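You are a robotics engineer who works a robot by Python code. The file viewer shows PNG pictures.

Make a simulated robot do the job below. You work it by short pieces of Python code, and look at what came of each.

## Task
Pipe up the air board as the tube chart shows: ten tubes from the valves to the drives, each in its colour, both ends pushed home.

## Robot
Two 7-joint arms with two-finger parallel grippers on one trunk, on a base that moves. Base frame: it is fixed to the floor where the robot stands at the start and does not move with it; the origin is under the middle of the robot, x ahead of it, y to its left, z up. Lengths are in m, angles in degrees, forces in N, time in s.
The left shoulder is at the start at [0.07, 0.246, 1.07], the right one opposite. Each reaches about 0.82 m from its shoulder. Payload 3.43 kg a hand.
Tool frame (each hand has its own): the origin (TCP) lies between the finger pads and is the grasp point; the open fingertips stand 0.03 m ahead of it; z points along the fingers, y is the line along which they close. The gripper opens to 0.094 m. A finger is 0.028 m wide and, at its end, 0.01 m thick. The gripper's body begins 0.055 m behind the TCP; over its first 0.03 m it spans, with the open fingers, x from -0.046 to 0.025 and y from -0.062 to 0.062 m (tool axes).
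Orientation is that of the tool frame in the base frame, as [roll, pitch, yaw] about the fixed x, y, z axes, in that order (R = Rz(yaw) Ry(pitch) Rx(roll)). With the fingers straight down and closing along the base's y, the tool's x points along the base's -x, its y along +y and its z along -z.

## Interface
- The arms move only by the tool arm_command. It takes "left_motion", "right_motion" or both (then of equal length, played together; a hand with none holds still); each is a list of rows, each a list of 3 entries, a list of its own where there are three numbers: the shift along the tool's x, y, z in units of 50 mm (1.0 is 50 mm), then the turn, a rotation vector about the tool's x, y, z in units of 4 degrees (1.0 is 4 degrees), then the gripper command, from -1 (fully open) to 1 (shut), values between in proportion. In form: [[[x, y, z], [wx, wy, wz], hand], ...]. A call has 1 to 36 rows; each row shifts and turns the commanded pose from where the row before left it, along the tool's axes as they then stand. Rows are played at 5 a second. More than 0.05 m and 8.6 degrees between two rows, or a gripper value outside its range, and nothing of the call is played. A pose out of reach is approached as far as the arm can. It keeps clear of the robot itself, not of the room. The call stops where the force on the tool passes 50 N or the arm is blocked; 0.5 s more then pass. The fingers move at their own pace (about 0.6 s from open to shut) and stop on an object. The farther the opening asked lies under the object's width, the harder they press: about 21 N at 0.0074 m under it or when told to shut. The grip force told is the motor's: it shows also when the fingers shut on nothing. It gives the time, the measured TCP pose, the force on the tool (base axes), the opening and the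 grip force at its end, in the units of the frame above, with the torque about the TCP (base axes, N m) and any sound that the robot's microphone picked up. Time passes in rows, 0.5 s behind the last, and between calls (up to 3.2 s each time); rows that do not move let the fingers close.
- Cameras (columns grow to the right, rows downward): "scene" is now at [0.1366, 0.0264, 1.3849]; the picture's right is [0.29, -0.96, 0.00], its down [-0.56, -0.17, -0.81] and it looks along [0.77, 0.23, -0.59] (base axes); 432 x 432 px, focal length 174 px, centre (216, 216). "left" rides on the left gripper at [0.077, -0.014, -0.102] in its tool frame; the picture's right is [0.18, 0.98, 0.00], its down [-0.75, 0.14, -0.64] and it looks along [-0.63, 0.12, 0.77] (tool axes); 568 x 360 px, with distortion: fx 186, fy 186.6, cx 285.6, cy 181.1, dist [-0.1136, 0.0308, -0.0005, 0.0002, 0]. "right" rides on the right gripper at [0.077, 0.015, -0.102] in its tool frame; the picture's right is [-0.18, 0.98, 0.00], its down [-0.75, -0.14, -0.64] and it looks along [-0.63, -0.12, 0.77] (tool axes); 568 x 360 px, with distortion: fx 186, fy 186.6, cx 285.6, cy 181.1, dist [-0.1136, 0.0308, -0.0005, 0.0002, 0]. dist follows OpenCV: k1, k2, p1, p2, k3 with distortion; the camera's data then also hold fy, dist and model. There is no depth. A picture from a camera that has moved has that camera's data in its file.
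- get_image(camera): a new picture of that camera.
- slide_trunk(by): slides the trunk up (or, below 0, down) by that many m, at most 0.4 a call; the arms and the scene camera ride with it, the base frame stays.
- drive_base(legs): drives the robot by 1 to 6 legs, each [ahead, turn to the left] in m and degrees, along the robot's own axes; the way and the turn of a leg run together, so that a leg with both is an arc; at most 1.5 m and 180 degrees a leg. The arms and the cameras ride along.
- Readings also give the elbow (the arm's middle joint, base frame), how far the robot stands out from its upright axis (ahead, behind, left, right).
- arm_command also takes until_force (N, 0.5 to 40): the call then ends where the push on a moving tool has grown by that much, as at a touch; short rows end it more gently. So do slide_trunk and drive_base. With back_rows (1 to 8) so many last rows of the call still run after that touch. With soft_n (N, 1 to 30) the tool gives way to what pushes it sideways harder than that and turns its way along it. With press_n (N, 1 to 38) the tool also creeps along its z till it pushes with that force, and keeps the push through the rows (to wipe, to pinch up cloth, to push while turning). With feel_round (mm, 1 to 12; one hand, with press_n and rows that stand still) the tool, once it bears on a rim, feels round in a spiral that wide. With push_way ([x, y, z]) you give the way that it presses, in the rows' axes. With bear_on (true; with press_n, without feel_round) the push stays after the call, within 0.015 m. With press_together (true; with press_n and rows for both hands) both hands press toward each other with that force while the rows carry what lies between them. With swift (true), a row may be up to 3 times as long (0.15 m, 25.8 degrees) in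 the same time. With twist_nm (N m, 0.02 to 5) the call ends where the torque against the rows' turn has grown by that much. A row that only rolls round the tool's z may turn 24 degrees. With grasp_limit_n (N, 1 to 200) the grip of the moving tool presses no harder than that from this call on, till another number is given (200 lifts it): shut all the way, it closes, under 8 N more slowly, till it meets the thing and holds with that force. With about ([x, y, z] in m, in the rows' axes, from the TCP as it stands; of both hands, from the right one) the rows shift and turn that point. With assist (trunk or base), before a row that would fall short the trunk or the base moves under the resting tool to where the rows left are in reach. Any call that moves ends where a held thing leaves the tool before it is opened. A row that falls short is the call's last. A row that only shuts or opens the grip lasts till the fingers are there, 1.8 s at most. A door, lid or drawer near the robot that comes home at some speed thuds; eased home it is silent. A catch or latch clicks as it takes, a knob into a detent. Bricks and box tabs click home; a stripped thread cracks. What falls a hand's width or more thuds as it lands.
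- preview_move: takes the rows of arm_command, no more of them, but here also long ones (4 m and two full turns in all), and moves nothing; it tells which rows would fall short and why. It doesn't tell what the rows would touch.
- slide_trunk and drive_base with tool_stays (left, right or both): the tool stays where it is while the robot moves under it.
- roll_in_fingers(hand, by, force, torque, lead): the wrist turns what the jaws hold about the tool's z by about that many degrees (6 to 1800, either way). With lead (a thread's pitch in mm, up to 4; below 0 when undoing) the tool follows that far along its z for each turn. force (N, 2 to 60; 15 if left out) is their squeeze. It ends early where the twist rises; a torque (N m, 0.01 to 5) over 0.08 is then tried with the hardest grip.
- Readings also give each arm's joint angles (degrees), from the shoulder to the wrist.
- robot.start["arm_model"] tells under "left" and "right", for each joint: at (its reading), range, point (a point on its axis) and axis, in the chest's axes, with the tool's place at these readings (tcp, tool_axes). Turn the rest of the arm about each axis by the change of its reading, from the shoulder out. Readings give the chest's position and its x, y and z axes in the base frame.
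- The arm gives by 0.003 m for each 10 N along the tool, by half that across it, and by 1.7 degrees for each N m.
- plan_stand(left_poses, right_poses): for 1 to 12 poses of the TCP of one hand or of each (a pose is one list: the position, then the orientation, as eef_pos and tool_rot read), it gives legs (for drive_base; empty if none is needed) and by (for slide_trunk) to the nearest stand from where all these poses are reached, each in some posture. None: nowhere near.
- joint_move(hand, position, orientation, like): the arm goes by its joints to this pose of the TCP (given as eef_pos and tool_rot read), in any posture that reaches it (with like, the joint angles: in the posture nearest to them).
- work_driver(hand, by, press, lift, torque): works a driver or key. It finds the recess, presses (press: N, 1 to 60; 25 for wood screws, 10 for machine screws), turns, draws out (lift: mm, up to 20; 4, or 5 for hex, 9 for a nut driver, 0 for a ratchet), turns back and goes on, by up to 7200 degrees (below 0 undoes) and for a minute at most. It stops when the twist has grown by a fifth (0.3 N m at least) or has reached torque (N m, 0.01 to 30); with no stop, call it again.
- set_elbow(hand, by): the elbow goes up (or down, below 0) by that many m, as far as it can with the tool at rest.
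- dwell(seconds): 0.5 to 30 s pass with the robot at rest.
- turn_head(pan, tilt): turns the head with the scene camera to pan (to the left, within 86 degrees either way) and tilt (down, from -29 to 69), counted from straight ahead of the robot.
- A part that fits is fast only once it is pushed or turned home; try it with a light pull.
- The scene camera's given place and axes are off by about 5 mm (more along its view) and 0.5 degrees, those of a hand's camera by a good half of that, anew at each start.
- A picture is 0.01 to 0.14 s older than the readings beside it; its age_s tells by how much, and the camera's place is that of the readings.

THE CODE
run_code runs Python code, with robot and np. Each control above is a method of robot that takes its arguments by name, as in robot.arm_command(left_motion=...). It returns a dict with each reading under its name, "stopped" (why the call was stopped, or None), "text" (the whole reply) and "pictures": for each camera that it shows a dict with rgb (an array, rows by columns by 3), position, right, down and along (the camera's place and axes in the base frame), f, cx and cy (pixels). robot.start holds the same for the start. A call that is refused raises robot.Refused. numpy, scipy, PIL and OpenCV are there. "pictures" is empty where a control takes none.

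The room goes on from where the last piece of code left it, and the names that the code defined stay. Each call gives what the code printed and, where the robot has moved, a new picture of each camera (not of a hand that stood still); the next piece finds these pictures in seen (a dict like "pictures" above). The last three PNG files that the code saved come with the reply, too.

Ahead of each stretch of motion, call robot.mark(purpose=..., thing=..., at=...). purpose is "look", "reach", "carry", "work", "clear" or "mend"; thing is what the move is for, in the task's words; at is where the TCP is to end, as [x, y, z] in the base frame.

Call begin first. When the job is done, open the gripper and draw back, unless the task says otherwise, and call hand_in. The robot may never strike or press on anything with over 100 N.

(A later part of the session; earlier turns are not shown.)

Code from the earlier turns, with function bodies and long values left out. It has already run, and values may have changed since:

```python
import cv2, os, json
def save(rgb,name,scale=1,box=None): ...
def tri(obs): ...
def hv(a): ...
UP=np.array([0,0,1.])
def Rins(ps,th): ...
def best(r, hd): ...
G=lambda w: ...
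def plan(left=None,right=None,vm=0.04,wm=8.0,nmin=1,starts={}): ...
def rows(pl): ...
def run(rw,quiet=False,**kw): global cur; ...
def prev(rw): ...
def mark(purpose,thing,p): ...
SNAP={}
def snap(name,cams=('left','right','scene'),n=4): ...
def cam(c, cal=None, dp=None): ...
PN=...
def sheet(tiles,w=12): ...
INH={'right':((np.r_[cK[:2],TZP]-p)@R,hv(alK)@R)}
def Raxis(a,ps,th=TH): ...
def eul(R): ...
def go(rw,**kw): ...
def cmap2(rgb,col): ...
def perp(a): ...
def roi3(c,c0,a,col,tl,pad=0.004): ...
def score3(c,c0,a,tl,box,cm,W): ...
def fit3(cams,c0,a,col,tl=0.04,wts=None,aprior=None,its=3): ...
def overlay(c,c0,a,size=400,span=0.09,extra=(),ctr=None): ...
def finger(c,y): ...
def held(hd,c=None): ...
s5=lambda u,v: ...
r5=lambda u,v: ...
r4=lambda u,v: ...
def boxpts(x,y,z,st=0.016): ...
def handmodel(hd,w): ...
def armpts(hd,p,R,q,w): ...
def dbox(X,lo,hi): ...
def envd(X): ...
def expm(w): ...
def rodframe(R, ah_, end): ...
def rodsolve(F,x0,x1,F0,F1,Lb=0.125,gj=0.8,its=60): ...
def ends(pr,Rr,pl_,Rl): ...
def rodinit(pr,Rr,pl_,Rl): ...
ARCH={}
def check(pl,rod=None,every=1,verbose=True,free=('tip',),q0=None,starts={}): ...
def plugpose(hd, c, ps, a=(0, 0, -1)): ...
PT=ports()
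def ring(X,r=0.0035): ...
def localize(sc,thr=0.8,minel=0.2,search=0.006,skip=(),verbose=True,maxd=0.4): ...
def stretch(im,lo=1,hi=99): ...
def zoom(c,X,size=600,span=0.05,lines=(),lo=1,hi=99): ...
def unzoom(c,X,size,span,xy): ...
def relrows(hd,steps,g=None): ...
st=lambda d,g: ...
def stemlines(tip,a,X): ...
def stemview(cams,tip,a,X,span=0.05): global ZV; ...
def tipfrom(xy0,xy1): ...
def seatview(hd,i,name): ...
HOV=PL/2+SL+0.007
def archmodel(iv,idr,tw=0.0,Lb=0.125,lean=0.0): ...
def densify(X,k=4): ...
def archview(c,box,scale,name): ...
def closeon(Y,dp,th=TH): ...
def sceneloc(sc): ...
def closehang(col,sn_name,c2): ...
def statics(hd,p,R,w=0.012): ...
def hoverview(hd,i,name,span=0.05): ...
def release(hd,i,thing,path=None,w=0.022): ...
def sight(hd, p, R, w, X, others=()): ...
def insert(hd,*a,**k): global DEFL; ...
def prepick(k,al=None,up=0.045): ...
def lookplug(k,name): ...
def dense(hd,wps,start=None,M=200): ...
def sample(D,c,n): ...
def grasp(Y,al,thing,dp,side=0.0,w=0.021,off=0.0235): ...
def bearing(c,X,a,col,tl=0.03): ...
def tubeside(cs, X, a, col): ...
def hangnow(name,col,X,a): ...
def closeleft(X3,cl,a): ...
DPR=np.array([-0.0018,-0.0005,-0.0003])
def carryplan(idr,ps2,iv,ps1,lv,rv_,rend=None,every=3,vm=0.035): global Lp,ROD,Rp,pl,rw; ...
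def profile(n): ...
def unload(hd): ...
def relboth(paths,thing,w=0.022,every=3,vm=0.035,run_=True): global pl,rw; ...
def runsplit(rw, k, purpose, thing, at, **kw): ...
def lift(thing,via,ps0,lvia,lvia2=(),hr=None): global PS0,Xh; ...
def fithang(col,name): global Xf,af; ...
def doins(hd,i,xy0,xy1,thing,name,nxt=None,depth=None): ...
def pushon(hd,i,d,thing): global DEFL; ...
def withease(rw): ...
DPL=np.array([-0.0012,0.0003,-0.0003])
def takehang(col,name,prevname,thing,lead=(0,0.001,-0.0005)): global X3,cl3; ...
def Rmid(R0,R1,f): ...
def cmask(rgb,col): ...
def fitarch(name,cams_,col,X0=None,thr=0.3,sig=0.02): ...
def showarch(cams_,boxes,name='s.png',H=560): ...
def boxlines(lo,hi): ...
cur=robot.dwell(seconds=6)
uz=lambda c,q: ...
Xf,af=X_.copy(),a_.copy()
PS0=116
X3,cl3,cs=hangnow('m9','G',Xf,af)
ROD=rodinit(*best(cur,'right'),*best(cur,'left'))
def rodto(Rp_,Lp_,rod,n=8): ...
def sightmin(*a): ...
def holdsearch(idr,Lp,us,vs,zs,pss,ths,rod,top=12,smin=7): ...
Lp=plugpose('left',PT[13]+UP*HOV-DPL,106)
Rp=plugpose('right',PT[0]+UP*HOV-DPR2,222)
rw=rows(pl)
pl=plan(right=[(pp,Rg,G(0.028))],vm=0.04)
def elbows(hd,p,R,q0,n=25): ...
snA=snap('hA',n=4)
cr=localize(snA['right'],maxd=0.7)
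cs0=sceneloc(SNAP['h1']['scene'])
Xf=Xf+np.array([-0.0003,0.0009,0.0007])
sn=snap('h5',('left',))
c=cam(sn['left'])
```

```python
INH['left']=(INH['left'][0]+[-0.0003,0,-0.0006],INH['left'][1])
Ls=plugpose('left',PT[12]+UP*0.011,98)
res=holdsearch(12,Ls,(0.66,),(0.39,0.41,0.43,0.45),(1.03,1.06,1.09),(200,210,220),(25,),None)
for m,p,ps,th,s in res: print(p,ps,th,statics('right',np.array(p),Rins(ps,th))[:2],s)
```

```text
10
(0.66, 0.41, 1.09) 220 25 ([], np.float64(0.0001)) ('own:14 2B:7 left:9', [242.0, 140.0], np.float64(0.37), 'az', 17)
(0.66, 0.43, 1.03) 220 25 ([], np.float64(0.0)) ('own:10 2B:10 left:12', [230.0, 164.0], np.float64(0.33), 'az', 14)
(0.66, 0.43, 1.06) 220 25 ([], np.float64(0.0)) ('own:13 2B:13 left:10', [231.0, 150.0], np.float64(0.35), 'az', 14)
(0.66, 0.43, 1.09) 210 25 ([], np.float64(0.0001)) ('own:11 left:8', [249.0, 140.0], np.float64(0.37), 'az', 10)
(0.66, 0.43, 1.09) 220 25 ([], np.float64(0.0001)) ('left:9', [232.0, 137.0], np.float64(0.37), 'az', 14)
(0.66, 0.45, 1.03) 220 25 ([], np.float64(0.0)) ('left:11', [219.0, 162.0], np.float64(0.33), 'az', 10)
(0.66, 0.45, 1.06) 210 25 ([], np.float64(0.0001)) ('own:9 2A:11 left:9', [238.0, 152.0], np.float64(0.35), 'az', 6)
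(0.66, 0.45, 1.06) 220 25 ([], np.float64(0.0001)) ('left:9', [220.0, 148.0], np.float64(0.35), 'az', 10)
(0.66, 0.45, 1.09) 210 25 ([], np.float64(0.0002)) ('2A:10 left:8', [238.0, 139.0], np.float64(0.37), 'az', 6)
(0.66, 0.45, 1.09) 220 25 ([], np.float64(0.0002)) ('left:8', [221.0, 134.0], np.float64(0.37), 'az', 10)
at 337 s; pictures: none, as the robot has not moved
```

```python
def carry2(idr,ps2,lv,rwps,every=2,vm=0.035):
    global Lp,Rp,pl,rw,ROD,RODE
    ROD=rodinit(*best(cur,'right'),*best(cur,'left'))
    Lp=plugpose('left',PT[idr]+UP*HOV-DPL,ps2)
    wl=[(*plugpose('left',p,ps),None) for p,ps in lv]+[(*Lp,None)]
    wr=[(np.array(p),Rins(ps,th),None) if th is not None else (*plugpose('right',p,ps),None) for p,ps,th in rwps];Rp=wr[-1][:2]
    pl=plan(left=wl,right=wr,vm=vm,wm=7.5)
    q_,RODE=check(pl,ROD,every);print({k:np.degrees(v).round() for k,v in q_.items()})
    st=[np.linalg.norm((pl['left'][0][i]+pl['left'][1][i]@(INH['left'][0]+INH['left'][1]*0.026))-np.vstack(list(ARCH.values())),axis=1).min() for i in range(len(pl['left'][0]))]
    print('left stem to arches',np.round(np.array(st)*1e3).astype(int))
    print('right sees drive:',sight('right',*Rp,0.012,PT[idr]+UP*0.012,[('left',*Lp)]))
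    rw=rows(pl);prev(rw)
carry2(12,98,[((0.60,0.31,0.99),110),((0.655,0.44,1.075),112),((0.75,0.485,1.10),112),((0.828,0.478,1.06),103),((0.84,0.455,0.99),98)],[((0.575,0.24,1.27),115,-25),((0.58,0.23,1.24),165,5),((0.62,0.33,1.17),200,22),((0.66,0.435,1.06),218,25)])
```

```text
0 L-R  90 wrist/tip | l  84 finger/valves ;  92 body/4A | r 162 upper/head ; 247 body/4B | d 327 tw    1 rmin  51 l 11 body r 57 body | tube 118 4B top 1.247
 2 L-R  86 wrist/tip | l  96 finger/valves ; 105 finger/4A | r 162 upper/head ; 252 body/4B | d 289 tw    7 rmin  65 l 30 body r 51 body | tube 119 4A top 1.246
 4 L-R 107 wrist/tip | l 115 finger/valves ; 100 body/2B | r 159 upper/head ; 252 tip/4B | d 260 tw   26 rmin  52 l 42 body r 54 body | tube 123 4A top 1.248
 6 L-R 138 wrist/tip | l 129 wrist/chest ; 102 finger/2B | r 149 upper/head ; 248 tip/4B | d 249 tw   61 rmin  41 l 46 body r 57 body | tube 123 2B top 1.250
 8 L-R 155 body/tip | l 152 wrist/chest ;  90 tip/2B | r 141 upper/head ; 244 tip/4B | d 247 tw  111 rmin  38 l 48 body r 58 body | tube 104 2B top 1.250
10 L-R 175 body/tip | l 168 upper/head ;  86 tip/2A | r 135 upper/head ; 237 tip/4B | d 255 tw  166 rmin  38 l 47 body r 56 body | tube 101 2A top 1.251
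12 L-R 206 body/finger | l 147 body/bottle ;  75 tip/2A | r 116 camera/head ; 228 tip/4B | d 275 tw  193 rmin  39 l 45 body r 52 body | tube  87 2A top 1.249
14 L-R 223 body/body | l 106 body/bottle ;  60 tip/1A | r  99 camera/head ; 217 tip/4B | d 297 tw  191 rmin  38 l 46 body r 55 body | tube  78 1A top 1.239
16 L-R 207 body/body | l  61 camera/bottle ;  44 tip/1A | r  98 camera/head ; 196 tip/4B | d 285 tw  178 rmin  50 l 41 body r 52 body | tube  57 1A top 1.232
18 L-R 196 body/body | l  28 camera/bottle ;  24 tip/1A | r 114 upper/head ; 172 tip/2B | d 261 tw  157 rmin  68 l 30 body r 49 body | tube  41 1A top 1.222
20 L-R 154 forearm/body | l  25 body/wall ;  15 tip/1A | r 110 upper/head ; 119 tip/2B | d 230 tw  129 rmin  85 l 22 body r 44 body | tube  29 1A top 1.195
22 L-R 100 forearm/body | l  18 body/wall ;   4 body/1A | r 110 upper/head ;  74 tip/2B | d 201 tw   90 rmin  80 l 17 body r 39 body | tube  23 1A top 1.157
24 L-R  67 forearm/body | l  16 body/wall ;  -6 body/1A | r 113 upper/head ;  47 tip/2A | d 191 tw   59 rmin  75 l 14 body r 37 body | tube  18 1A top 1.129
25 L-R  63 forearm/body | l  16 body/wall ;  -7 body/1A | r 113 upper/head ;  44 tip/2A | d 190 tw   55 rmin  75 l 14 body r 36 body | tube  18 1A top 1.126
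{'left': array([101.,  34.,  62.,  58., -14., -76., -54.]), 'right': array([ 108.,   -4.,   85.,   80.,   66.,   84., -154.])}
left stem to arches [127 126 124 122 124 130 124 111 100  94  91  81  72  64  58  41  27  18  26  38  48  56  56  49  45  44]
right sees drive: ('own:13 left:11', [232.0, 150.0], np.float64(0.35), 'az', 12)
25 rows; every row is in reach
at 337 s; pictures: scene
```

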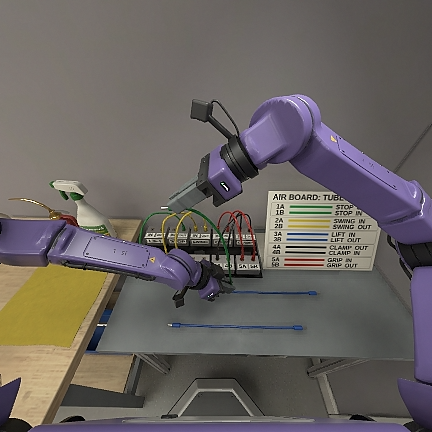

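```python
carry2(12,98,[((0.60,0.31,0.99),110),((0.655,0.43,1.075),112),((0.75,0.475,1.102),112),((0.826,0.472,1.068),104),((0.839,0.455,0.99),98)],[((0.578,0.285,1.27),115,-25),((0.59,0.30,1.24),165,5),((0.63,0.37,1.17),200,22),((0.66,0.435,1.06),218,25)])
```

```text
0 L-R  90 wrist/tip | l  84 finger/valves ;  92 body/4A | r 162 upper/head ; 247 body/4B | d 327 tw    1 rmin  51 l 11 body r 57 body | tube 118 4B top 1.247
 2 L-R  78 wrist/tip | l  96 finger/valves ; 105 tip/4A | r 161 upper/head ; 254 body/4B | d 292 tw    7 rmin  68 l 28 body r 50 body | tube 120 4A top 1.246
 4 L-R  81 wrist/tip | l 116 finger/valves ; 100 body/2B | r 150 upper/head ; 262 tip/4B | d 256 tw   21 rmin  63 l 40 body r 52 body | tube 124 4A top 1.249
 6 L-R  97 wrist/tip | l 131 wrist/chest ; 101 finger/2B | r 134 upper/head ; 260 tip/4B | d 233 tw   48 rmin  55 l 46 body r 53 body | tube 120 2B top 1.253
 8 L-R 112 body/tip | l 157 wrist/chest ;  89 tip/2B | r 118 upper/head ; 256 tip/4B | d 216 tw   92 rmin  52 l 48 body r 53 body | tube 103 2B top 1.254
10 L-R 122 body/tip | l 168 upper/head ;  82 tip/2A | r 105 upper/head ; 250 tip/2B | d 212 tw  150 rmin  55 l 46 body r 49 body | tube  97 2A top 1.257
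12 L-R 145 body/tip | l 140 body/bottle ;  70 tip/2A | r  93 upper/head ; 238 tip/2B | d 222 tw  184 rmin  66 l 41 body r 43 body | tube  81 2A top 1.263
14 L-R 157 body/body | l 100 camera/bottle ;  55 tip/1A | r  88 upper/head ; 222 tip/2B | d 238 tw  184 rmin  79 l 36 body r 41 body | tube  73 1A top 1.265
16 L-R 156 body/body | l  51 camera/bottle ;  37 tip/1A | r  88 upper/head ; 192 tip/2B | d 238 tw  162 rmin  89 l 29 body r 42 body | tube  51 1A top 1.255
18 L-R 149 forearm/body | l  32 body/wall ;  19 tip/1A | r  89 upper/head ; 152 tip/2B | d 233 tw  136 rmin  86 l 23 body r 45 body | tube  35 1A top 1.228
20 L-R 111 forearm/body | l  22 body/wall ;  10 finger/1A | r  96 upper/head ; 101 tip/2B | d 210 tw  105 rmin  82 l 19 body r 42 body | tube  25 1A top 1.187
22 L-R  74 forearm/body | l  17 body/wall ;  -4 body/1A | r 106 upper/head ;  57 tip/2A | d 194 tw   69 rmin  76 l 15 body r 38 body | tube  21 1A top 1.141
24 L-R  63 forearm/body | l  16 body/wall ;  -7 body/1A | r 110 upper/head ;  44 tip/2A | d 190 tw   55 rmin  75 l 14 body r 36 body | tube  18 1A top 1.126
{'left': array([101.,  34.,  63.,  58., -14., -77., -54.]), 'right': array([ 110.,   -5.,   84.,   80.,   69.,   82., -154.])}
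left stem to arches [127 126 124 122 124 132 121 108  97  91  86  74  63  57  49  33  20  22  32  43  54  57  50  45  44]
right sees drive: ('own:13 left:11', [232.0, 150.0], np.float64(0.35), 'az', 12)
24 rows; every row is in reach
at 337 s; pictures: scene
```

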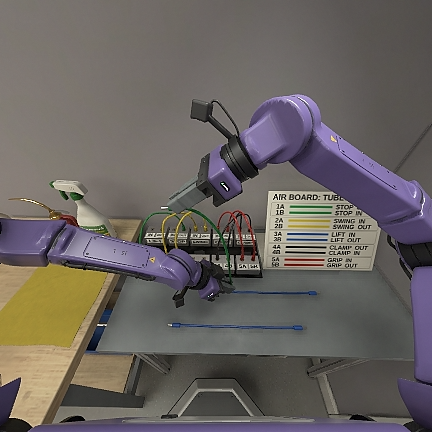

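```python
mark("carry","second green tube to STOP IN",Lp[0])
r=run(rw)
sn=hoverview('left',12,'h6')
```

```text
stopped: None | t 342.3
  left [0.8394 0.4543 0.9661] z [ 0.08 -0.57 -0.82] F [-0.   0.4 -0.4] w 0.0111 20.8 q [100  34  64  58 -15 -77 -53] elb [0.5  0.64 1.19]
  right [0.6589 0.4344 1.0569] z [ 0.33  0.26 -0.91] F [ 0.2 -0.6 -0.3] w 0.0112 21.4 q [ 110   -4   83   80   69   81 -153] elb [0.53 0.05 1.25]
  >> left joints allow a turn about the tool's z of: [130.0, -250.0]
  >> right joints allow a turn about the tool's z of: [360.0, -20.0]
  >> stops so far: 1, the hardest at 82 N
left dp [-0.3 -1.7  0.3] [-0.05  0.    0.07] [('3A', 0.95, 0.0), ('3B', 0.95, 0.0), ('LIFT OUT', 0.93, 0.0), ('STOP IN', 0.86, 0.1)]
right dp [-0.2 -1.6  0.9] [ 0.02  0.03 -0.02] [('1B', 0.96, 0.1), ('3A', 0.97, 0.1), ('3B', 0.96, 0.0), ('STOP IN', 0.85, 0.1)]
model tip [-0.0006  0.0006  0.0061]
at 342 s; pictures: scene, right, left, p.png
```

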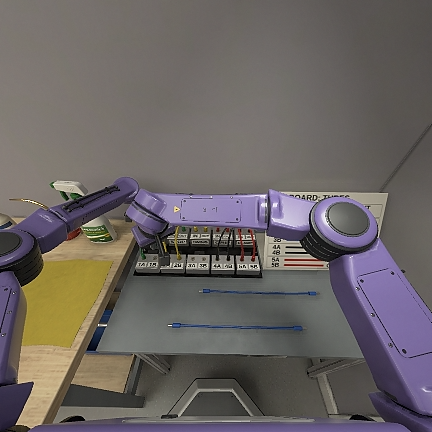

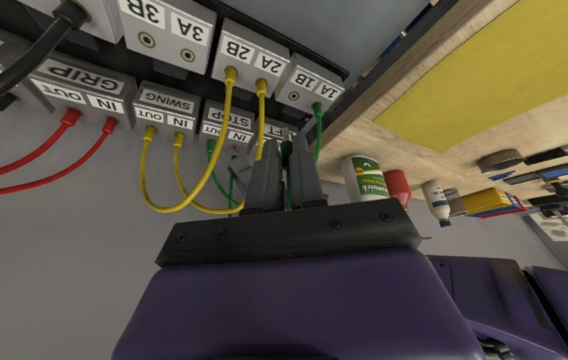

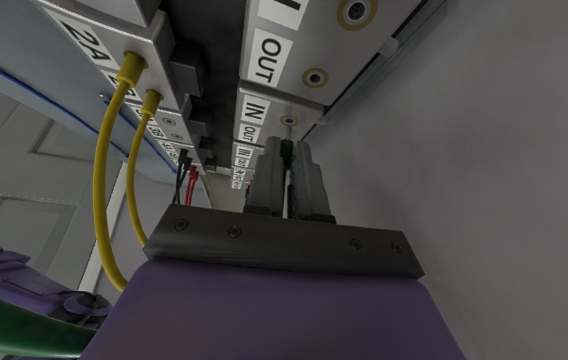

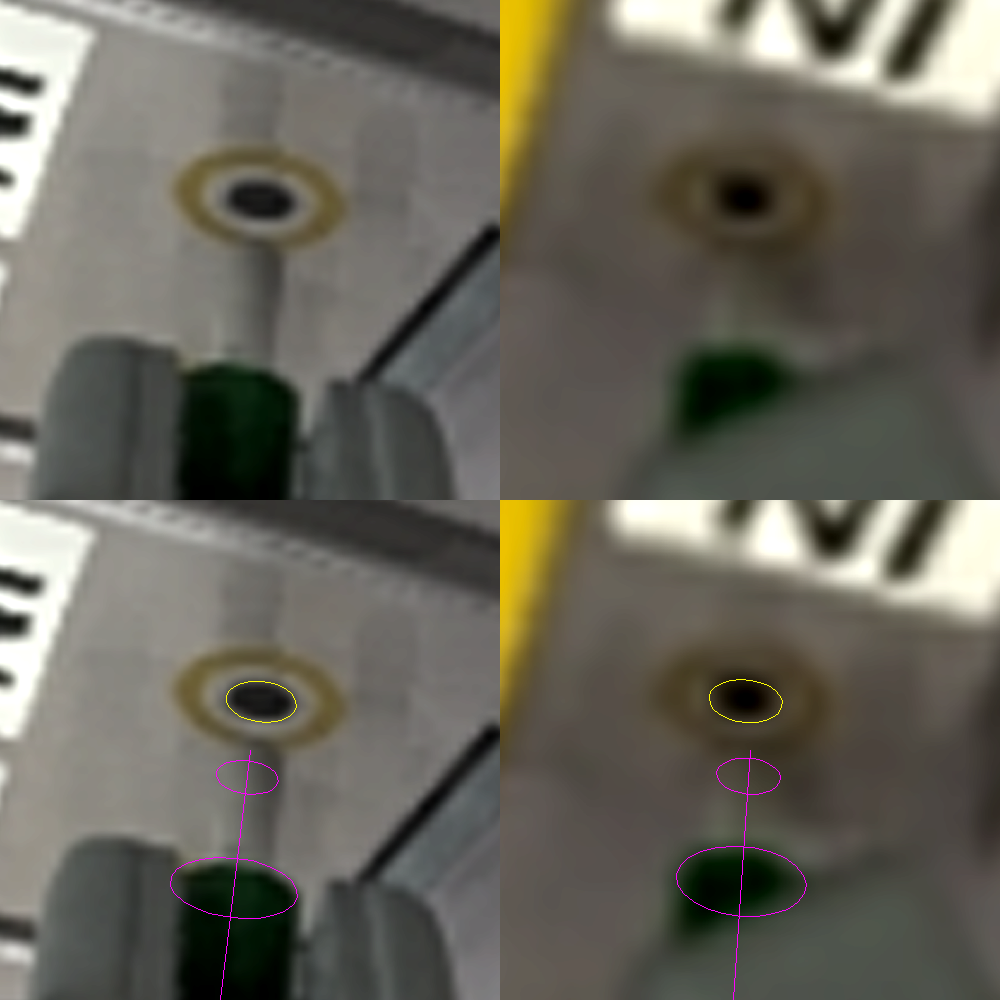

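```python
ok=doins('left',12,(255,253),(747,252),"green plug into STOP IN",'h7',nxt=None)
print(ok)
```

```text
tip [-0.0001  0.0005  0.0061] [array([-0. , -0.1]), array([-0.,  0.])]
tip in tool [0.0139 0.0005 0.0517] model [0.0141 0.     0.0515]
moved [ 0.0007 -0.0008 -0.0209] depth 0.0149 defl 0.0091 F [-2.7  0.3 13.3] ['heard: snap'] None z 0.03511309059061063
unloaded to 3.2 None [0.0003 0.0001 0.0005]
True
at 346 s; pictures: scene, left, s.png
```

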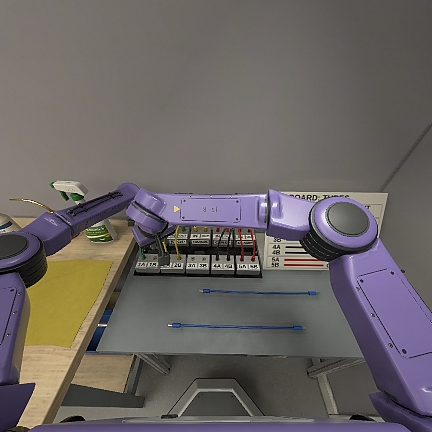

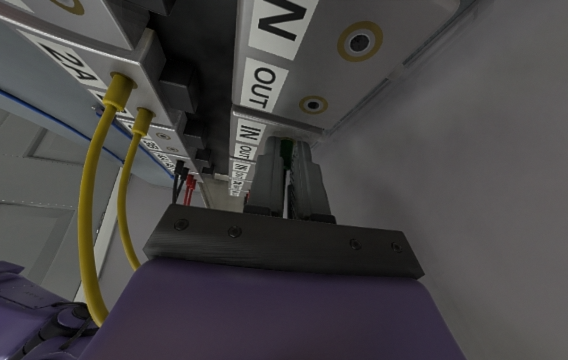

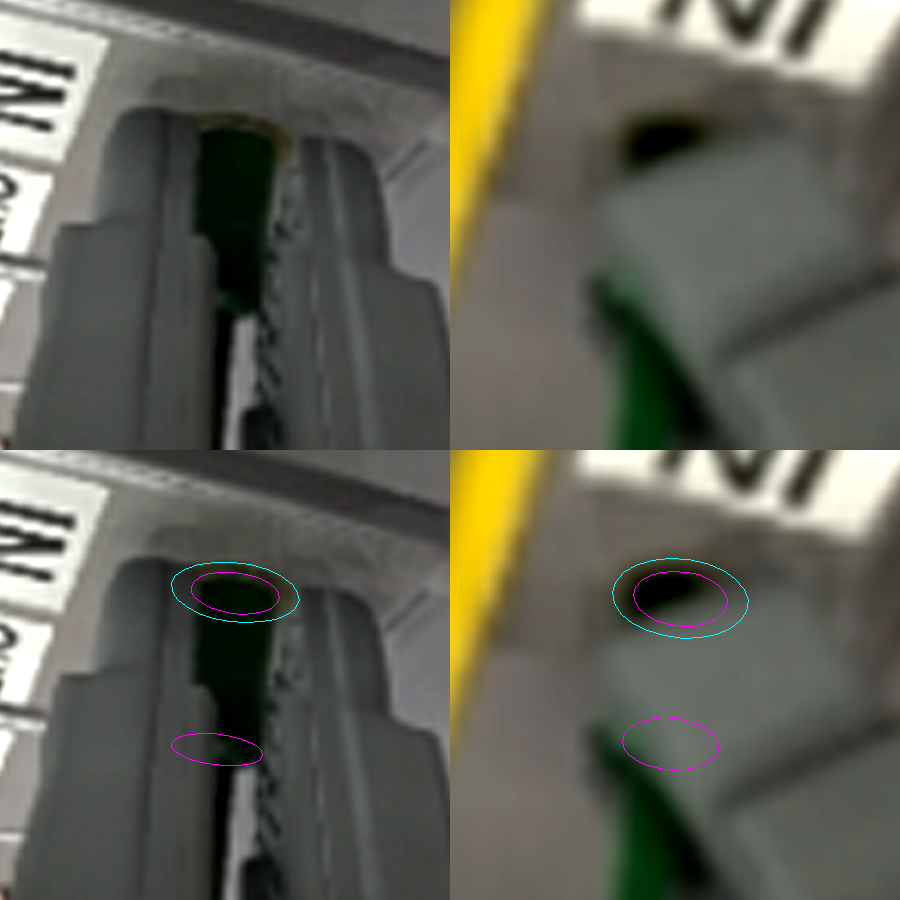

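```python
sn=snap('h8',n=4);cr_=localize(sn['right'],maxd=0.7);cs_=sceneloc(sn['scene']);cl_=localize(sn['left'],minel=0.15)
showarch([cr_,cs_,cl_],[(190,80,360,240),(110,170,230,290),(0,120,240,360)],H=520)
print(((ARCH['1A']-cl_['tcp'])@cl_['Rt'])[22:50:3].round(3))
```

```text
right dp [-1.3 -0.6  0.3] [-0.01  0.05 -0.01] [('1B', 0.96, 0.0), ('3A', 0.97, 0.0), ('3B', 0.96, 0.0)]
scene corr [ 0.   -0.02 -0.02] 4
left dp [-1.1 -2.  -0.8] [-0.03  0.01 -0.02] [('3A', 0.96, 0.1), ('3B', 0.95, 0.1), ('LIFT IN', 0.92, 0.0), ('LIFT OUT', 0.95, 0.0)]
[[ 0.019 -0.091 -0.097]
 [ 0.008 -0.083 -0.103]
 [-0.003 -0.075 -0.107]
 [-0.013 -0.067 -0.108]
 [-0.023 -0.059 -0.107]
 [-0.032 -0.051 -0.103]
 [-0.04  -0.044 -0.096]
 [-0.048 -0.037 -0.087]
 [-0.054 -0.031 -0.076]
 [-0.059 -0.026 -0.062]]
at 346 s; pictures: s.png
```

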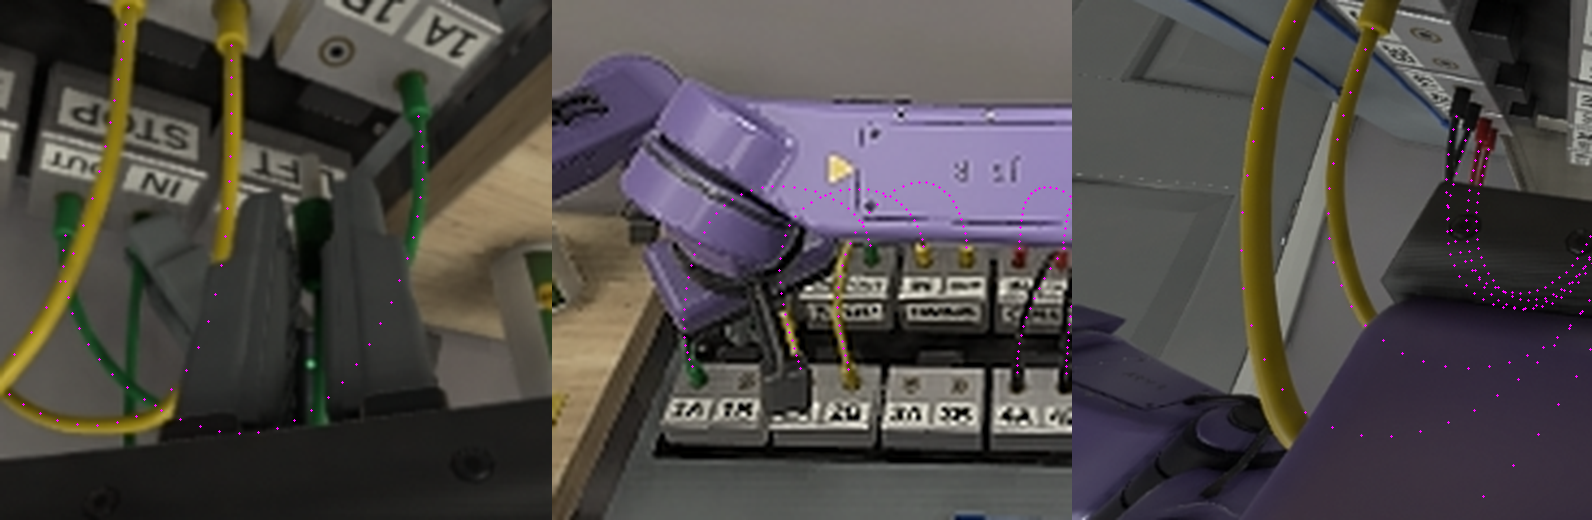

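```python
for ps in (190,195,200,205,210,215):
    P_=plugpose('right',PT[1]+UP*0.011,ps);print('R',ps,statics('right',*P_))
Rp=plugpose('right',PT[1]+UP*HOV,203)
ARCH['1B']=densify(archmodel(1,12,0));out=[]
B_,lb=armpts('right',*Rp,np.radians(statics('right',*Rp)[2]),0.012)
for u in (0.70,0.73,0.76,0.78,0.80):
  for v in (0.54,0.57,0.60,0.62):
    for z in (0.99,1.02):
      for ps in (115,125,135):
        R=Rins(ps,35);p=np.array([u,v,z]);A_=ARCH.pop('1B');s=sight('left',p,R,0.04,PT[1]+UP*0.012,[('right',*Rp)]);ARCH['1B']=A_
        m=min([float(t.split(':')[1]) for t in s[0].split()]+[15])
        if m<6 or s[1][1]<25: continue
        A,la=armpts('left',p,R,None,0.04);e=envd(A[:,:3]);bo=(e['bottle']-A[:,3]).min()
        D=(np.linalg.norm(A[:,None,:3]-B_[None,:,:3],axis=2)-A[:,None,3]-B_[None,:,3]).min()
        ar=min((np.linalg.norm(A[:,None,:3]-ARCH[k][None],axis=2).min(1)-A[:,3]-0.003).min() for k in ('1A','1B'))
        if bo>0.018 and D>0.025 and ar>0.012: print((u,v,z),ps,'bottle %.0f L-R %.0f arch %.0f'%(bo*1e3,D*1e3,ar*1e3),s)
```

```text
R 190 (['body/2A 14'], np.float64(0.0002), [84.0, -21.0, 83.0, 61.0, 26.0, 90.0, -126.0])
R 195 (['body/2A 9'], np.float64(0.0002), [96.0, -21.0, 71.0, 64.0, 48.0, 75.0, -119.0])
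R 200 (['body/2A 5'], np.float64(0.0), [98.0, -20.0, 69.0, 67.0, 51.0, 70.0, -121.0])
R 205 (['body/2A 1'], np.float64(0.0002), [98.0, -17.0, 69.0, 69.0, 52.0, 67.0, -124.0])
R 210 (['body/2A -3'], np.float64(0.0001), [98.0, -15.0, 70.0, 71.0, 54.0, 64.0, -128.0])
R 215 (['body/2A -5'], np.float64(0.0001), [98.0, -13.0, 70.0, 72.0, 55.0, 60.0, -132.0])
(0.7, 0.6, 0.99) 125 bottle 51 L-R 45 arch 44 ('own:7 1A:14 right:13', [240.0, 127.0], np.float64(0.26), 'az', -65)
(0.7, 0.6, 0.99) 135 bottle 54 L-R 41 arch 40 ('right:12', [226.0, 120.0], np.float64(0.25), 'az', -60)
(0.7, 0.6, 1.02) 115 bottle 46 L-R 39 arch 58 ('own:14 1A:11 right:12', [257.0, 114.0], np.float64(0.28), 'az', -71)
(0.7, 0.6, 1.02) 125 bottle 51 L-R 40 arch 54 ('1A:15 right:11', [244.0, 108.0], np.float64(0.27), 'az', -65)
(0.7, 0.6, 1.02) 135 bottle 54 L-R 37 arch 50 ('right:10', [231.0, 101.0], np.float64(0.27), 'az', -60)
(0.7, 0.62, 0.99) 125 bottle 40 L-R 64 arch 61 ('own:10 1A:12 right:14', [233.0, 132.0], np.float64(0.27), 'az', -67)
(0.7, 0.62, 0.99) 135 bottle 41 L-R 60 arch 58 ('right:13', [217.0, 125.0], np.float64(0.27), 'az', -63)
(0.7, 0.62, 1.02) 115 bottle 37 L-R 58 arch 74 ('own:9 1A:10 right:13', [252.0, 120.0], np.float64(0.29), 'az', -72)
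(0.7, 0.62, 1.02) 125 bottle 40 L-R 58 arch 70 ('1A:14 right:12', [237.0, 114.0], np.float64(0.29), 'az', -67)
(0.7, 0.62, 1.02) 135 bottle 41 L-R 57 arch 67 ('right:11', [222.0, 106.0], np.float64(0.28), 'az', -63)
(0.73, 0.57, 1.02) 115 bottle 32 L-R 30 arch 21 ('1A:8 right:11', [246.0, 92.0], np.float64(0.25), 'az', -76)
(0.73, 0.57, 1.02) 125 bottle 44 L-R 31 arch 17 ('1A:12 right:10', [236.0, 85.0], np.float64(0.24), 'az', -70)
(0.73, 0.57, 1.02) 135 bottle 54 L-R 30 arch 14 ('right:8', [227.0, 76.0], np.float64(0.24), 'az', -64)
(0.73, 0.6, 0.99) 115 bottle 19 L-R 57 arch 39 ('own:13 1A:6 right:15', [233.0, 124.0], np.float64(0.26), 'az', -78)
(0.73, 0.6, 0.99) 125 bottle 27 L-R 54 arch 37 ('1A:10 right:14', [219.0, 117.0], np.float64(0.25), 'az', -73)
(0.73, 0.6, 0.99) 135 bottle 32 L-R 51 arch 37 ('1A:13 right:12', [205.0, 107.0], np.float64(0.24), 'az', -67)
(0.73, 0.6, 1.02) 115 bottle 19 L-R 53 arch 47 ('1A:6 right:13', [237.0, 105.0], np.float64(0.27), 'az', -78)
(0.73, 0.6, 1.02) 125 bottle 27 L-R 51 arch 44 ('1A:10 right:12', [224.0, 97.0], np.float64(0.27), 'az', -73)
(0.73, 0.6, 1.02) 135 bottle 32 L-R 51 arch 43 ('1A:14 right:10', [212.0, 87.0], np.float64(0.26), 'az', -67)
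(0.73, 0.62, 0.99) 135 bottle 18 L-R 67 arch 56 ('1A:12 right:13', [197.0, 113.0], np.float64(0.26), 'az', -69)
(0.73, 0.62, 1.02) 135 bottle 18 L-R 67 arch 62 ('1A:12 right:12', [203.0, 93.0], np.float64(0.27), 'az', -69)
(0.76, 0.57, 0.99) 125 bottle 20 L-R 46 arch 21 ('1A:6 right:13', [205.0, 92.0], np.float64(0.22), 'az', -79)
(0.76, 0.57, 0.99) 135 bottle 32 L-R 38 arch 19 ('1A:10 right:11', [194.0, 80.0], np.float64(0.21), 'az', -73)
(0.76, 0.57, 1.02) 125 bottle 20 L-R 55 arch 22 ('1A:6 right:11', [212.0, 70.0], np.float64(0.24), 'az', -79)
(0.76, 0.57, 1.02) 135 bottle 32 L-R 51 arch 25 ('1A:10 right:9', [203.0, 57.0], np.float64(0.23), 'az', -73)
(0.78, 0.57, 1.02) 135 bottle 19 L-R 60 arch 30 ('1A:6 right:10', [184.0, 41.0], np.float64(0.22), 'az', -80)
at 346 s; pictures: none, as the robot has not moved
```

```python
A_=ARCH.pop('1B')
relboth({'left':[((0.835,0.495,0.985),Rins(104,35),G(0.028)),((0.815,0.515,1.01),Rins(120,35),G(0.034))]},"green plug at STOP IN",every=1,vm=0.022)
ARCH['1B']=A_
```

```text
0 L-R  65 forearm/body | l  17 body/wall ;  -6 body/1A
 1 L-R  72 forearm/body | l  19 body/wall ;  -6 body/1A
 2 L-R  84 forearm/body | l  21 body/wall ;  -3 body/1A
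 3 L-R  94 forearm/body | l  21 wrist/bottle ;   1 body/1A
 4 L-R 103 forearm/body | l  13 wrist/bottle ;  14 body/1A
 5 L-R 105 forearm/body | l  10 wrist/bottle ;  19 finger/1A
 6 L-R 101 wrist/body | l  11 wrist/bottle ;  15 finger/1A
 7 L-R  98 wrist/body | l  12 wrist/bottle ;  14 finger/1A
9 rows; every row is in reach
at 346 s; pictures: scene
```

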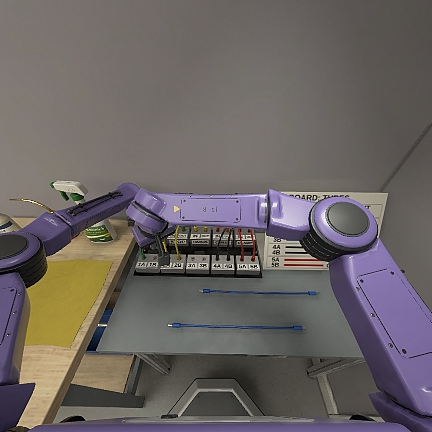

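```python
CB=[sceneloc(SNAP['h1']['scene']),cam(SNAP['m3']['right']),cam(SNAP['f6']['right']),cam(SNAP['m6']['right'])]
Xb=np.array([0.81,0.745,1.05]);SP=[0.5,0.5,0.6,0.5]
ims=[]
for c,sp in zip(CB,SP):
    im=zoom(c,Xb,600,sp).copy()
    for t in range(0,600,100):
        cv2.line(im,(t,0),(t,8),(255,0,255));cv2.line(im,(0,t),(8,t),(255,0,255))
    ims.append(im)
save(np.vstack([np.hstack(ims[:2]),np.hstack(ims[2:])]),'p.png')
```

```text
scene corr [-0.01  0.04  0.04] 3
at 346 s; pictures: p.png
```

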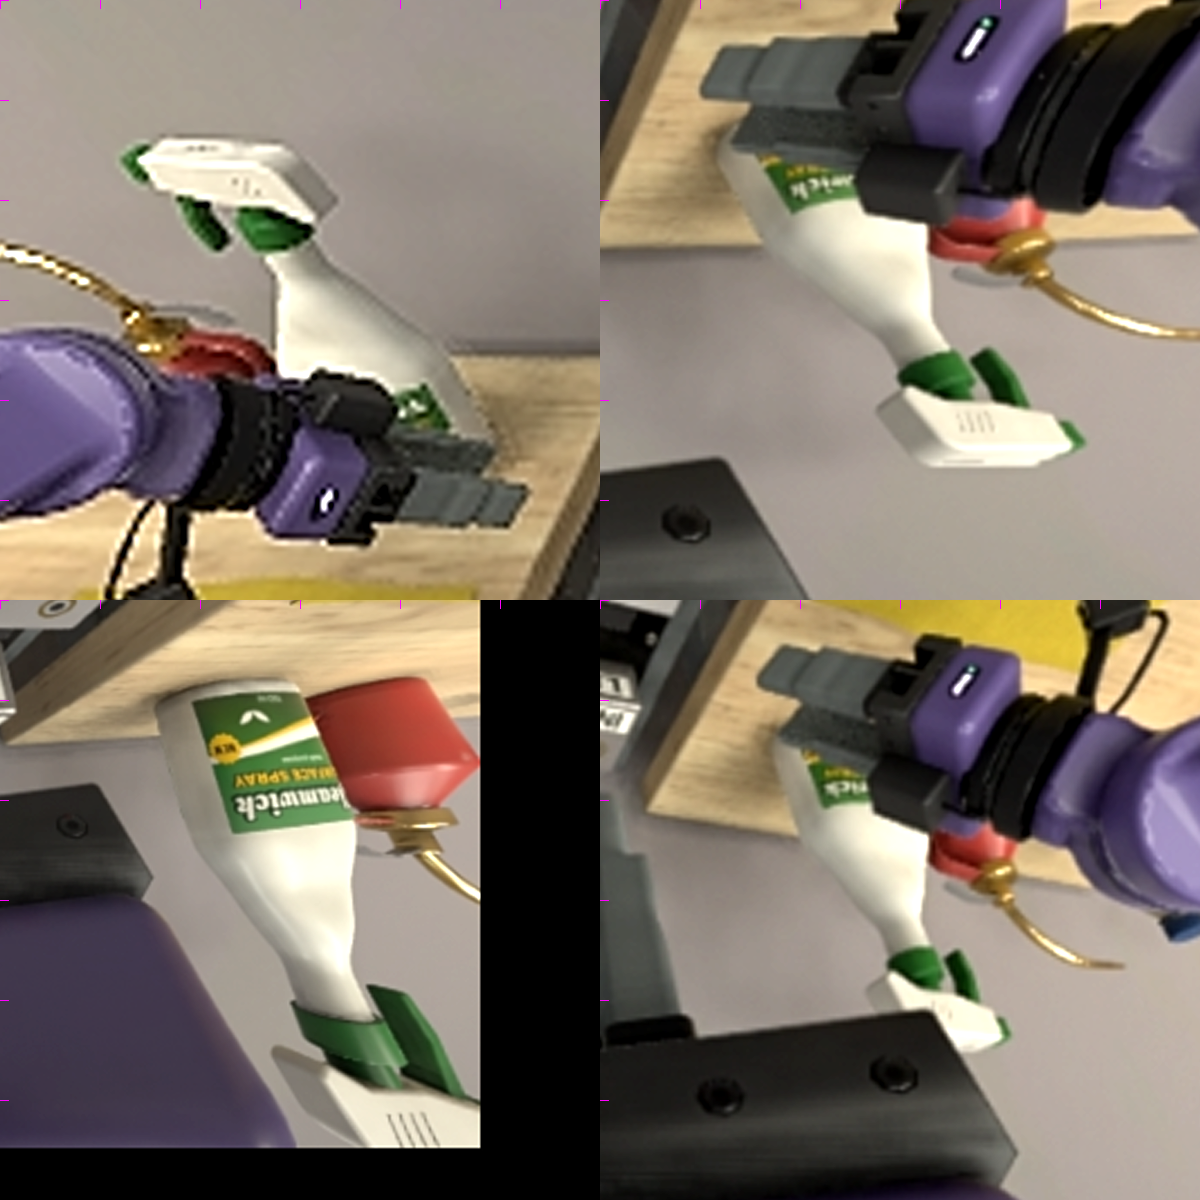

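```python
def T3(*q): return tri([(CB[i],unzoom(CB[i],Xb,600,SP[i],xy)) for i,xy in q])
for nm,q in {'head back front':[(0,(318,226)),(1,(301,392)),(2,(308,462))],'head back far':[(0,(337,201)),(1,(278,408)),(2,(274,450))],'head top':[(0,(280,163)),(1,(345,452))],'nozzle':[(0,(125,160)),(1,(482,438))],'collar':[(0,(276,232)),(1,(337,375)),(2,(350,440))],'label':[(0,(425,385)),(1,(192,213)),(2,(232,233))],'neck':[(0,(298,268)),(1,(318,345)),(2,(322,385))]}.items():
    X,e=T3(*q);print(nm,X.round(3),np.round(e,1).tolist())
```

```text
head back front [0.79  0.683 1.127] [[-0.2, -0.7], [-0.9, -1.0], [1.4, 0.7]]
head back far [0.808 0.683 1.128] [[-0.7, 0.2], [-0.5, 0.0], [-1.3, 0.0]]
head top [0.78  0.675 1.172] [[-0.4, 0.4], [-0.7, 0.8]]
nozzle [0.792 0.775 1.165] [[-0.3, 0.6], [-0.7, 0.9]]
collar [0.79  0.712 1.119] [[-0.3, 0.0], [-0.4, -0.1], [-0.2, 0.1]]
label [0.782 0.671 0.999] [[-0.2, 0.1], [-0.2, 0.2], [-0.1, 0.1]]
neck [0.793 0.715 1.094] [[-0.5, -0.8], [-1.2, -1.3], [1.1, 0.6]]
at 346 s; pictures: none, as the robot has not moved
```

```python
BOT=[((0.768,0.660,0.9),(0.828,0.770,1.01)),((0.775,0.675,1.01),(0.822,0.755,1.055)),((0.78,0.695,1.055),(0.815,0.735,1.125)),((0.783,0.68,1.122),(0.812,0.785,1.172))]
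ln=[(l,(255,0,255)) for b in BOT for l in boxlines(*b)]
CB2=CB[:3]+[cam(SNAP['g12']['left']),cr,cs_]
ims=[zoom(c,Xb-[0,0.03,0.02],480,sp,ln) for c,sp in zip(CB2,[0.45,0.45,0.55,0.55,0.45,0.45])]
save(sheet(ims,3),'p.png')
```

```text
at 346 s; pictures: p.png
```

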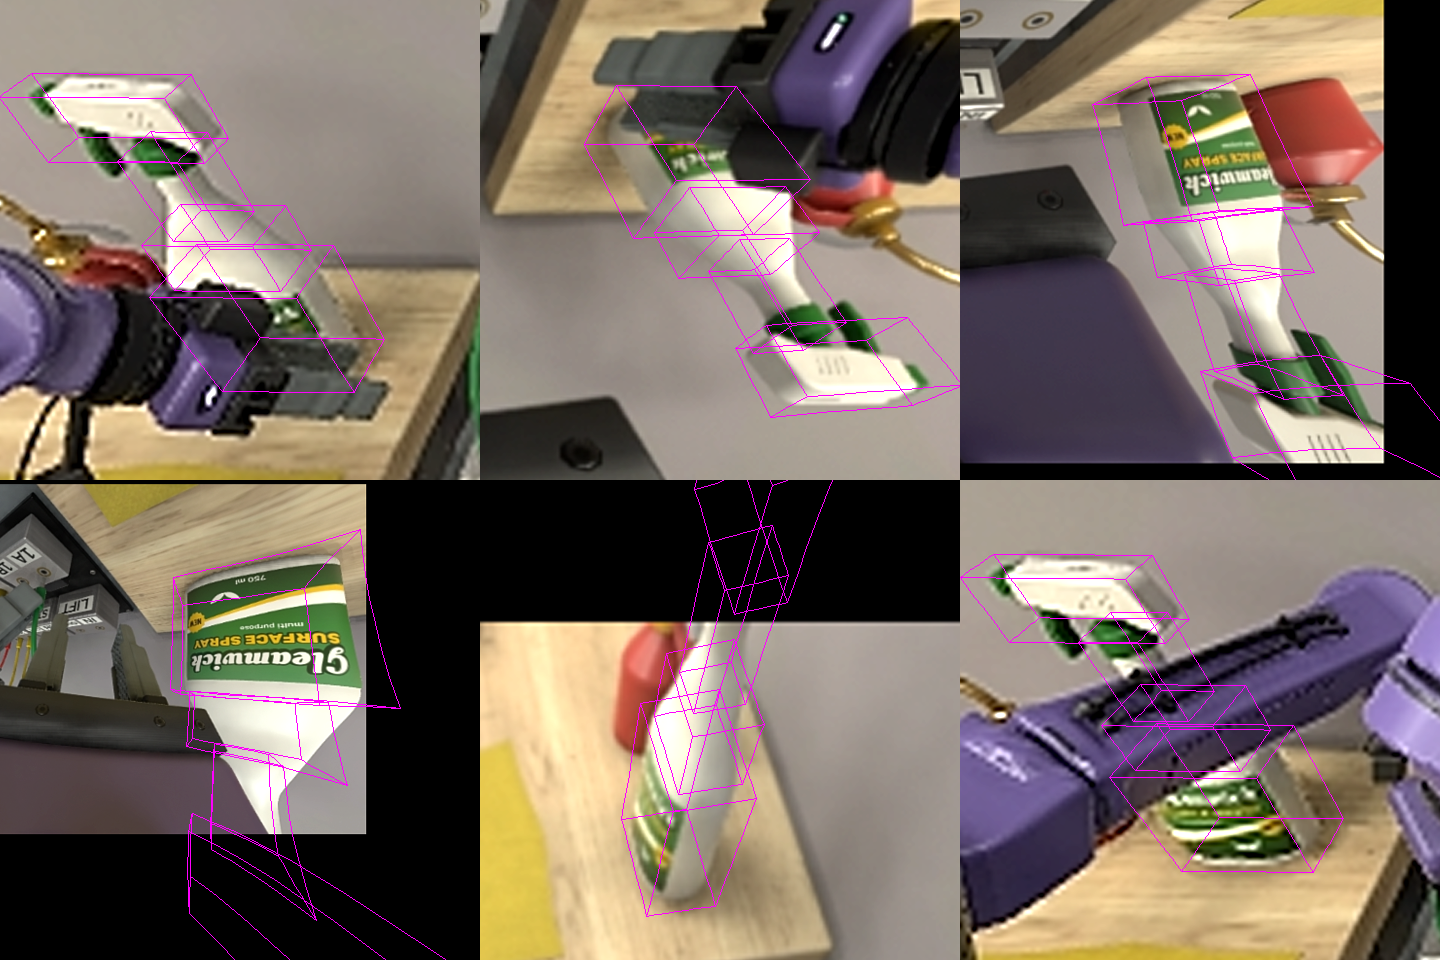

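```python
_envd0=envd
def envd(X):
    d=_envd0(X);d['bottle']=np.min([dbox(X,*b) for b in BOT],axis=0);return d
A_=ARCH.pop('1B')
relboth({'left':[((0.835,0.485,0.985),Rins(105,35),G(0.028)),((0.822,0.50,1.015),Rins(124,35),G(0.034))]},"green plug at STOP IN",every=1,vm=0.022)
ARCH['1B']=A_
for i in (11,10):
  for ps in (110,120,130,140,150,160):
    P_=plugpose('left',PT[i]+UP*0.011,ps);P2=plugpose('left',PT[i]+UP*0.06,ps);print(PN[i],ps,statics('left',*P_)[0],statics('left',*P2)[0])
```

```text
0 L-R  65 forearm/body | l  17 body/wall ;  -6 body/1A
 1 L-R  72 forearm/body | l  19 body/wall ;  -6 body/1A
 2 L-R  84 forearm/body | l  21 camera/bottle ;  -3 body/1A
 3 L-R  90 forearm/body | l  23 camera/bottle ;  -2 body/1A
 4 L-R  94 forearm/body | l  27 wrist/bottle ;   8 body/1A
 5 L-R  92 forearm/body | l  28 wrist/bottle ;   9 finger/1A
 6 L-R  89 wrist/body | l  31 wrist/bottle ;   6 finger/1A
 7 L-R  86 wrist/body | l  32 wrist/bottle ;   6 finger/1A
9 rows; every row is in reach
LIFT OUT 110 ['body/wall 24', 'camera/bottle 6', 'body/1A 10'] ['body/wall 24', 'wrist/bottle 14', 'body/1A 12']
LIFT OUT 120 ['body/wall 31', 'camera/bottle 21', 'body/1A 0'] ['body/wall 31', 'wrist/bottle 24', 'body/1A 4', 'body/1B 14']
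LIFT OUT 130 ['body/wall 38', 'body/1A -4', 'body/1B 17'] ['body/wall 38', 'wrist/bottle 39', 'body/1A -5', 'body/1B 8']
LIFT OUT 140 ['body/1A -5', 'body/1B 6'] ['body/1A -2', 'body/1B 2']
LIFT OUT 150 ['flange/1A -17', 'body/1B -3'] ['body/1A -6', 'body/1B -5']
LIFT OUT 160 ['flange/1A -31', 'body/1B -4'] ['body/1A -4', 'body/1B -3']
LIFT IN 110 ['body/wall 23', 'camera/bottle -36'] ['body/wall 23', 'wrist/bottle -28']
LIFT IN 120 ['body/wall 30', 'camera/bottle -15'] ['body/wall 30', 'wrist/bottle -18']
LIFT IN 130 ['body/wall 38', 'wrist/bottle 2'] ['body/wall 38', 'wrist/bottle -1']
LIFT IN 140 ['wrist/bottle 22', 'body/1A 17'] ['wrist/bottle 20', 'body/1A 20']
LIFT IN 150 ['body/bottle 37', 'body/1A 9'] ['body/1A 9']
LIFT IN 160 ['body/1A -3'] ['body/1A -2']
at 346 s; pictures: scene
```

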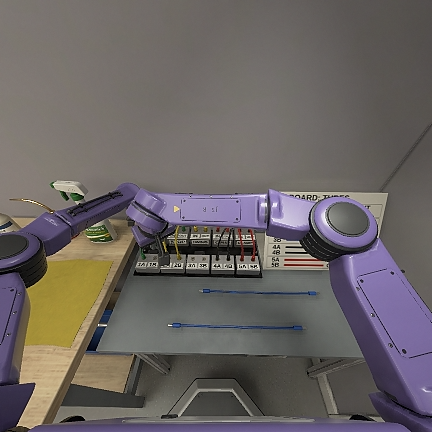

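```python
mark("clear","green plug at STOP IN",(0.822,0.50,1.015))
r=run(withease(rw))
sn=snap('h9',n=4);cr_=localize(sn['right'],maxd=0.7);cs_=sceneloc(sn['scene']);cl_=localize(sn['left'],minel=0.15)
showarch([cr_,cs_,cl_],[(190,80,360,240),(90,170,210,290),(0,0,340,360)],H=520)
```

```text
stopped: None | t 348.6
  left [0.8216 0.4988 1.0149] z [ 0.32 -0.47 -0.82] F [0.6 1.  0.3] w 0.0343 0.1 q [118  48  52  80 -29 -58 -28] elb [0.44 0.69 1.23]
  right [0.6601 0.433  1.0583] z [ 0.33  0.26 -0.91] F [-0.5 -0.2 -0.5] w 0.0112 21.2 q [ 110   -4   83   80   70   82 -153] elb [0.53 0.06 1.25]
  >> left joints allow a turn about the tool's z of: [160.0, -250.0]
  >> stops so far: 1, the hardest at 82 N
right dp [-0.9  0.  -0. ] [-0.04  0.04  0.1 ] [('1B', 0.97, 0.0), ('3A', 0.97, 0.1), ('3B', 0.96, 0.1)]
scene corr [ 0.01  0.01 -0.01] 4
left dp [-0.5 -0.5 -0.7] [-0.    0.02  0.  ] [('LIFT IN', 0.97, 0.0), ('LIFT OUT', 0.98, 0.0)]
at 351 s; pictures: scene, left, s.png
```

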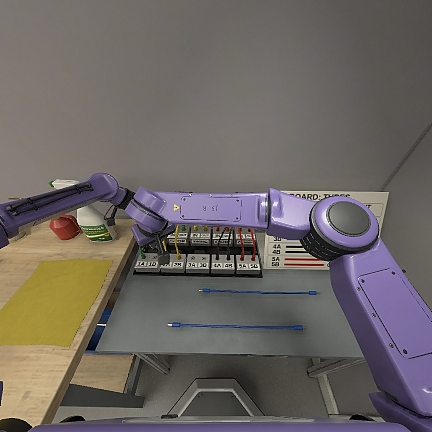

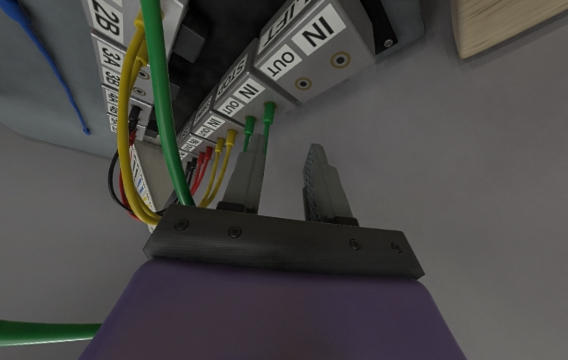

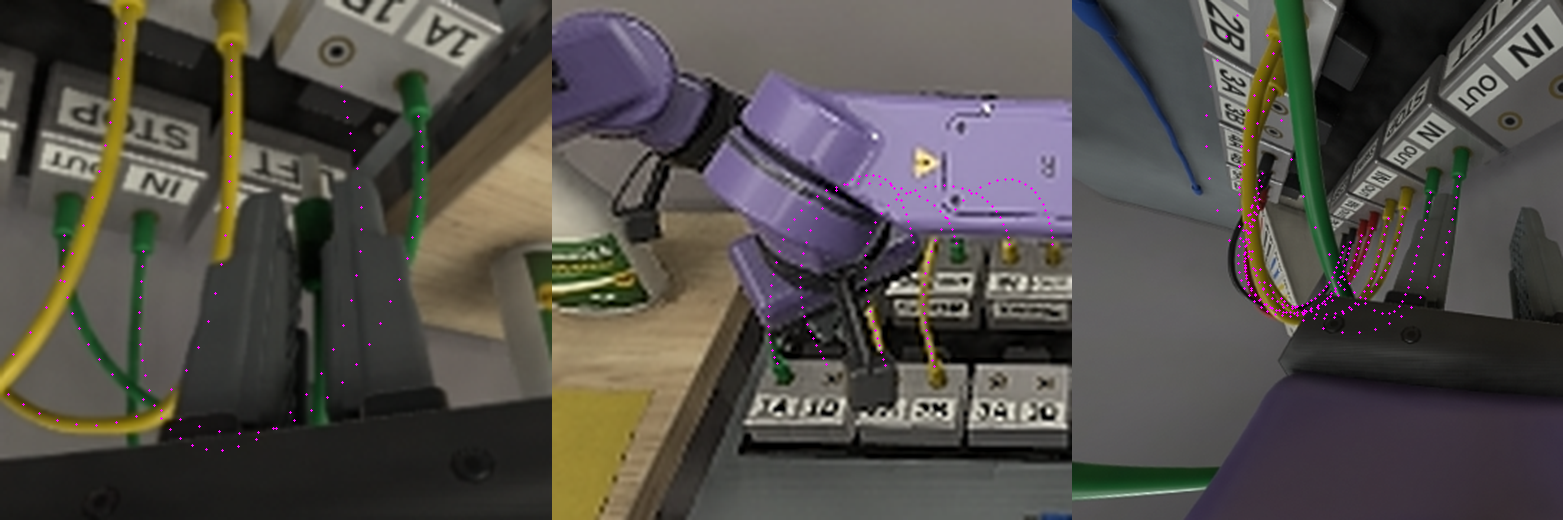

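```python
Rp=plugpose('right',PT[1]+UP*HOV-DPR,202)
pl=plan(left=[((0.80,0.54,1.03),Rins(139,35),G(0.036)),((0.75,0.58,1.015),Rins(141,36),G(0.04)),((0.705,0.605,0.997),Rins(134,37),G(0.04))],right=[((0.668,0.47,1.01),Rins(208,31),None),((0.687,0.478,0.97),Rins(203,35),None),(*Rp,None)],vm=0.025)
check(pl,None,1);rw=rows(pl);prev(rw)
print(sight('left',np.array((0.705,0.605,0.997)),Rins(134,37),0.04,PT[1]+UP*0.012,[('right',*Rp)]))
```

```text
0 L-R  85 wrist/body | l  34 wrist/bottle ;   5 finger/1A | r 110 upper/head ;  43 tip/2A
 1 L-R  82 wrist/body | l  32 wrist/bottle ;   8 finger/1A | r 109 upper/head ;  41 tip/2A
 2 L-R  73 wrist/body | l  33 wrist/bottle ;  14 finger/1A | r 107 upper/head ;  37 tip/2A
 3 L-R  65 body/body | l  36 wrist/bottle ;  17 finger/1A | r 107 upper/head ;  26 tip/1B
 4 L-R  55 body/body | l  36 body/bottle ;  21 finger/1A | r 107 finger/valves ;  17 tip/1B
 5 L-R  44 body/body | l  33 body/bottle ;  29 finger/1A | r  91 finger/valves ;   8 tip/1B
 6 L-R  42 body/body | l  36 body/bottle ;  31 tip/1A | r  74 finger/valves ;   3 tip/1B
 7 L-R  46 finger/body | l  40 finger/bottle ;  38 tip/1A | r  59 finger/valves ;   3 tip/1B
 8 L-R  44 finger/body | l  43 finger/bottle ;  43 tip/1A | r  51 finger/valves ;   2 tip/1B
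 9 L-R  44 finger/body | l  45 finger/bottle ;  45 tip/1A | r  48 finger/valves ;   2 tip/1B
9 rows; every row is in reach
('1B:14 right:12', [223.0, 112.0], np.float64(0.26), 'az', -62)
at 351 s; pictures: scene
```

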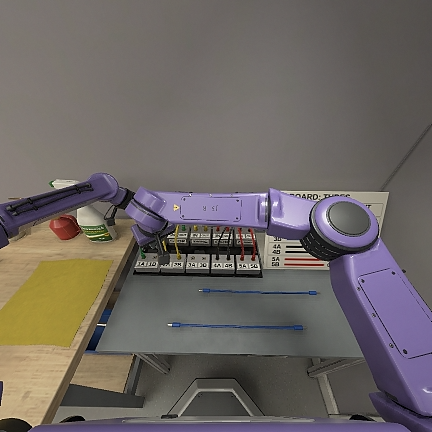

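```python
mark("carry","second green tube's valve end to 1B",Rp[0])
r=run(rw)
sn=hoverview('right',1,'h10')
```

```text
stopped: None | t 353.4
  left [0.7044 0.6061 0.9982] z [ 0.42 -0.43 -0.8 ] F [ 0.1 -0.8 -0.1] w 0.0396 0.0 q [139  83  38 107 -51 -62 -16] elb [0.3  0.78 1.18]
  right [0.6931 0.4802 0.9486] z [ 0.53  0.22 -0.82] F [-0.3  0.2  0.4] w 0.0112 20.9 q [  99  -18   72   68   51   72 -125] elb [0.53 0.12 1.19]
  >> left joints allow a turn about the tool's z of: [150.0, -270.0]
  >> right joints allow a turn about the tool's z of: [270.0, -50.0]
  >> stops so far: 1, the hardest at 82 N
right dp [-0.5 -1.1 -0.8] [-0.01  0.01 -0.02] [('1B', 0.96, 0.0), ('3A', 0.96, 0.0)]
left dp [-0.4 -0.5 -0.7] [ 0.01  0.07 -0.01] [('1B', 0.93, 0.0), ('LIFT OUT', 0.91, 0.0)]
model tip [0.0007 0.0006 0.0077]
at 353 s; pictures: scene, right, left, p.png
```

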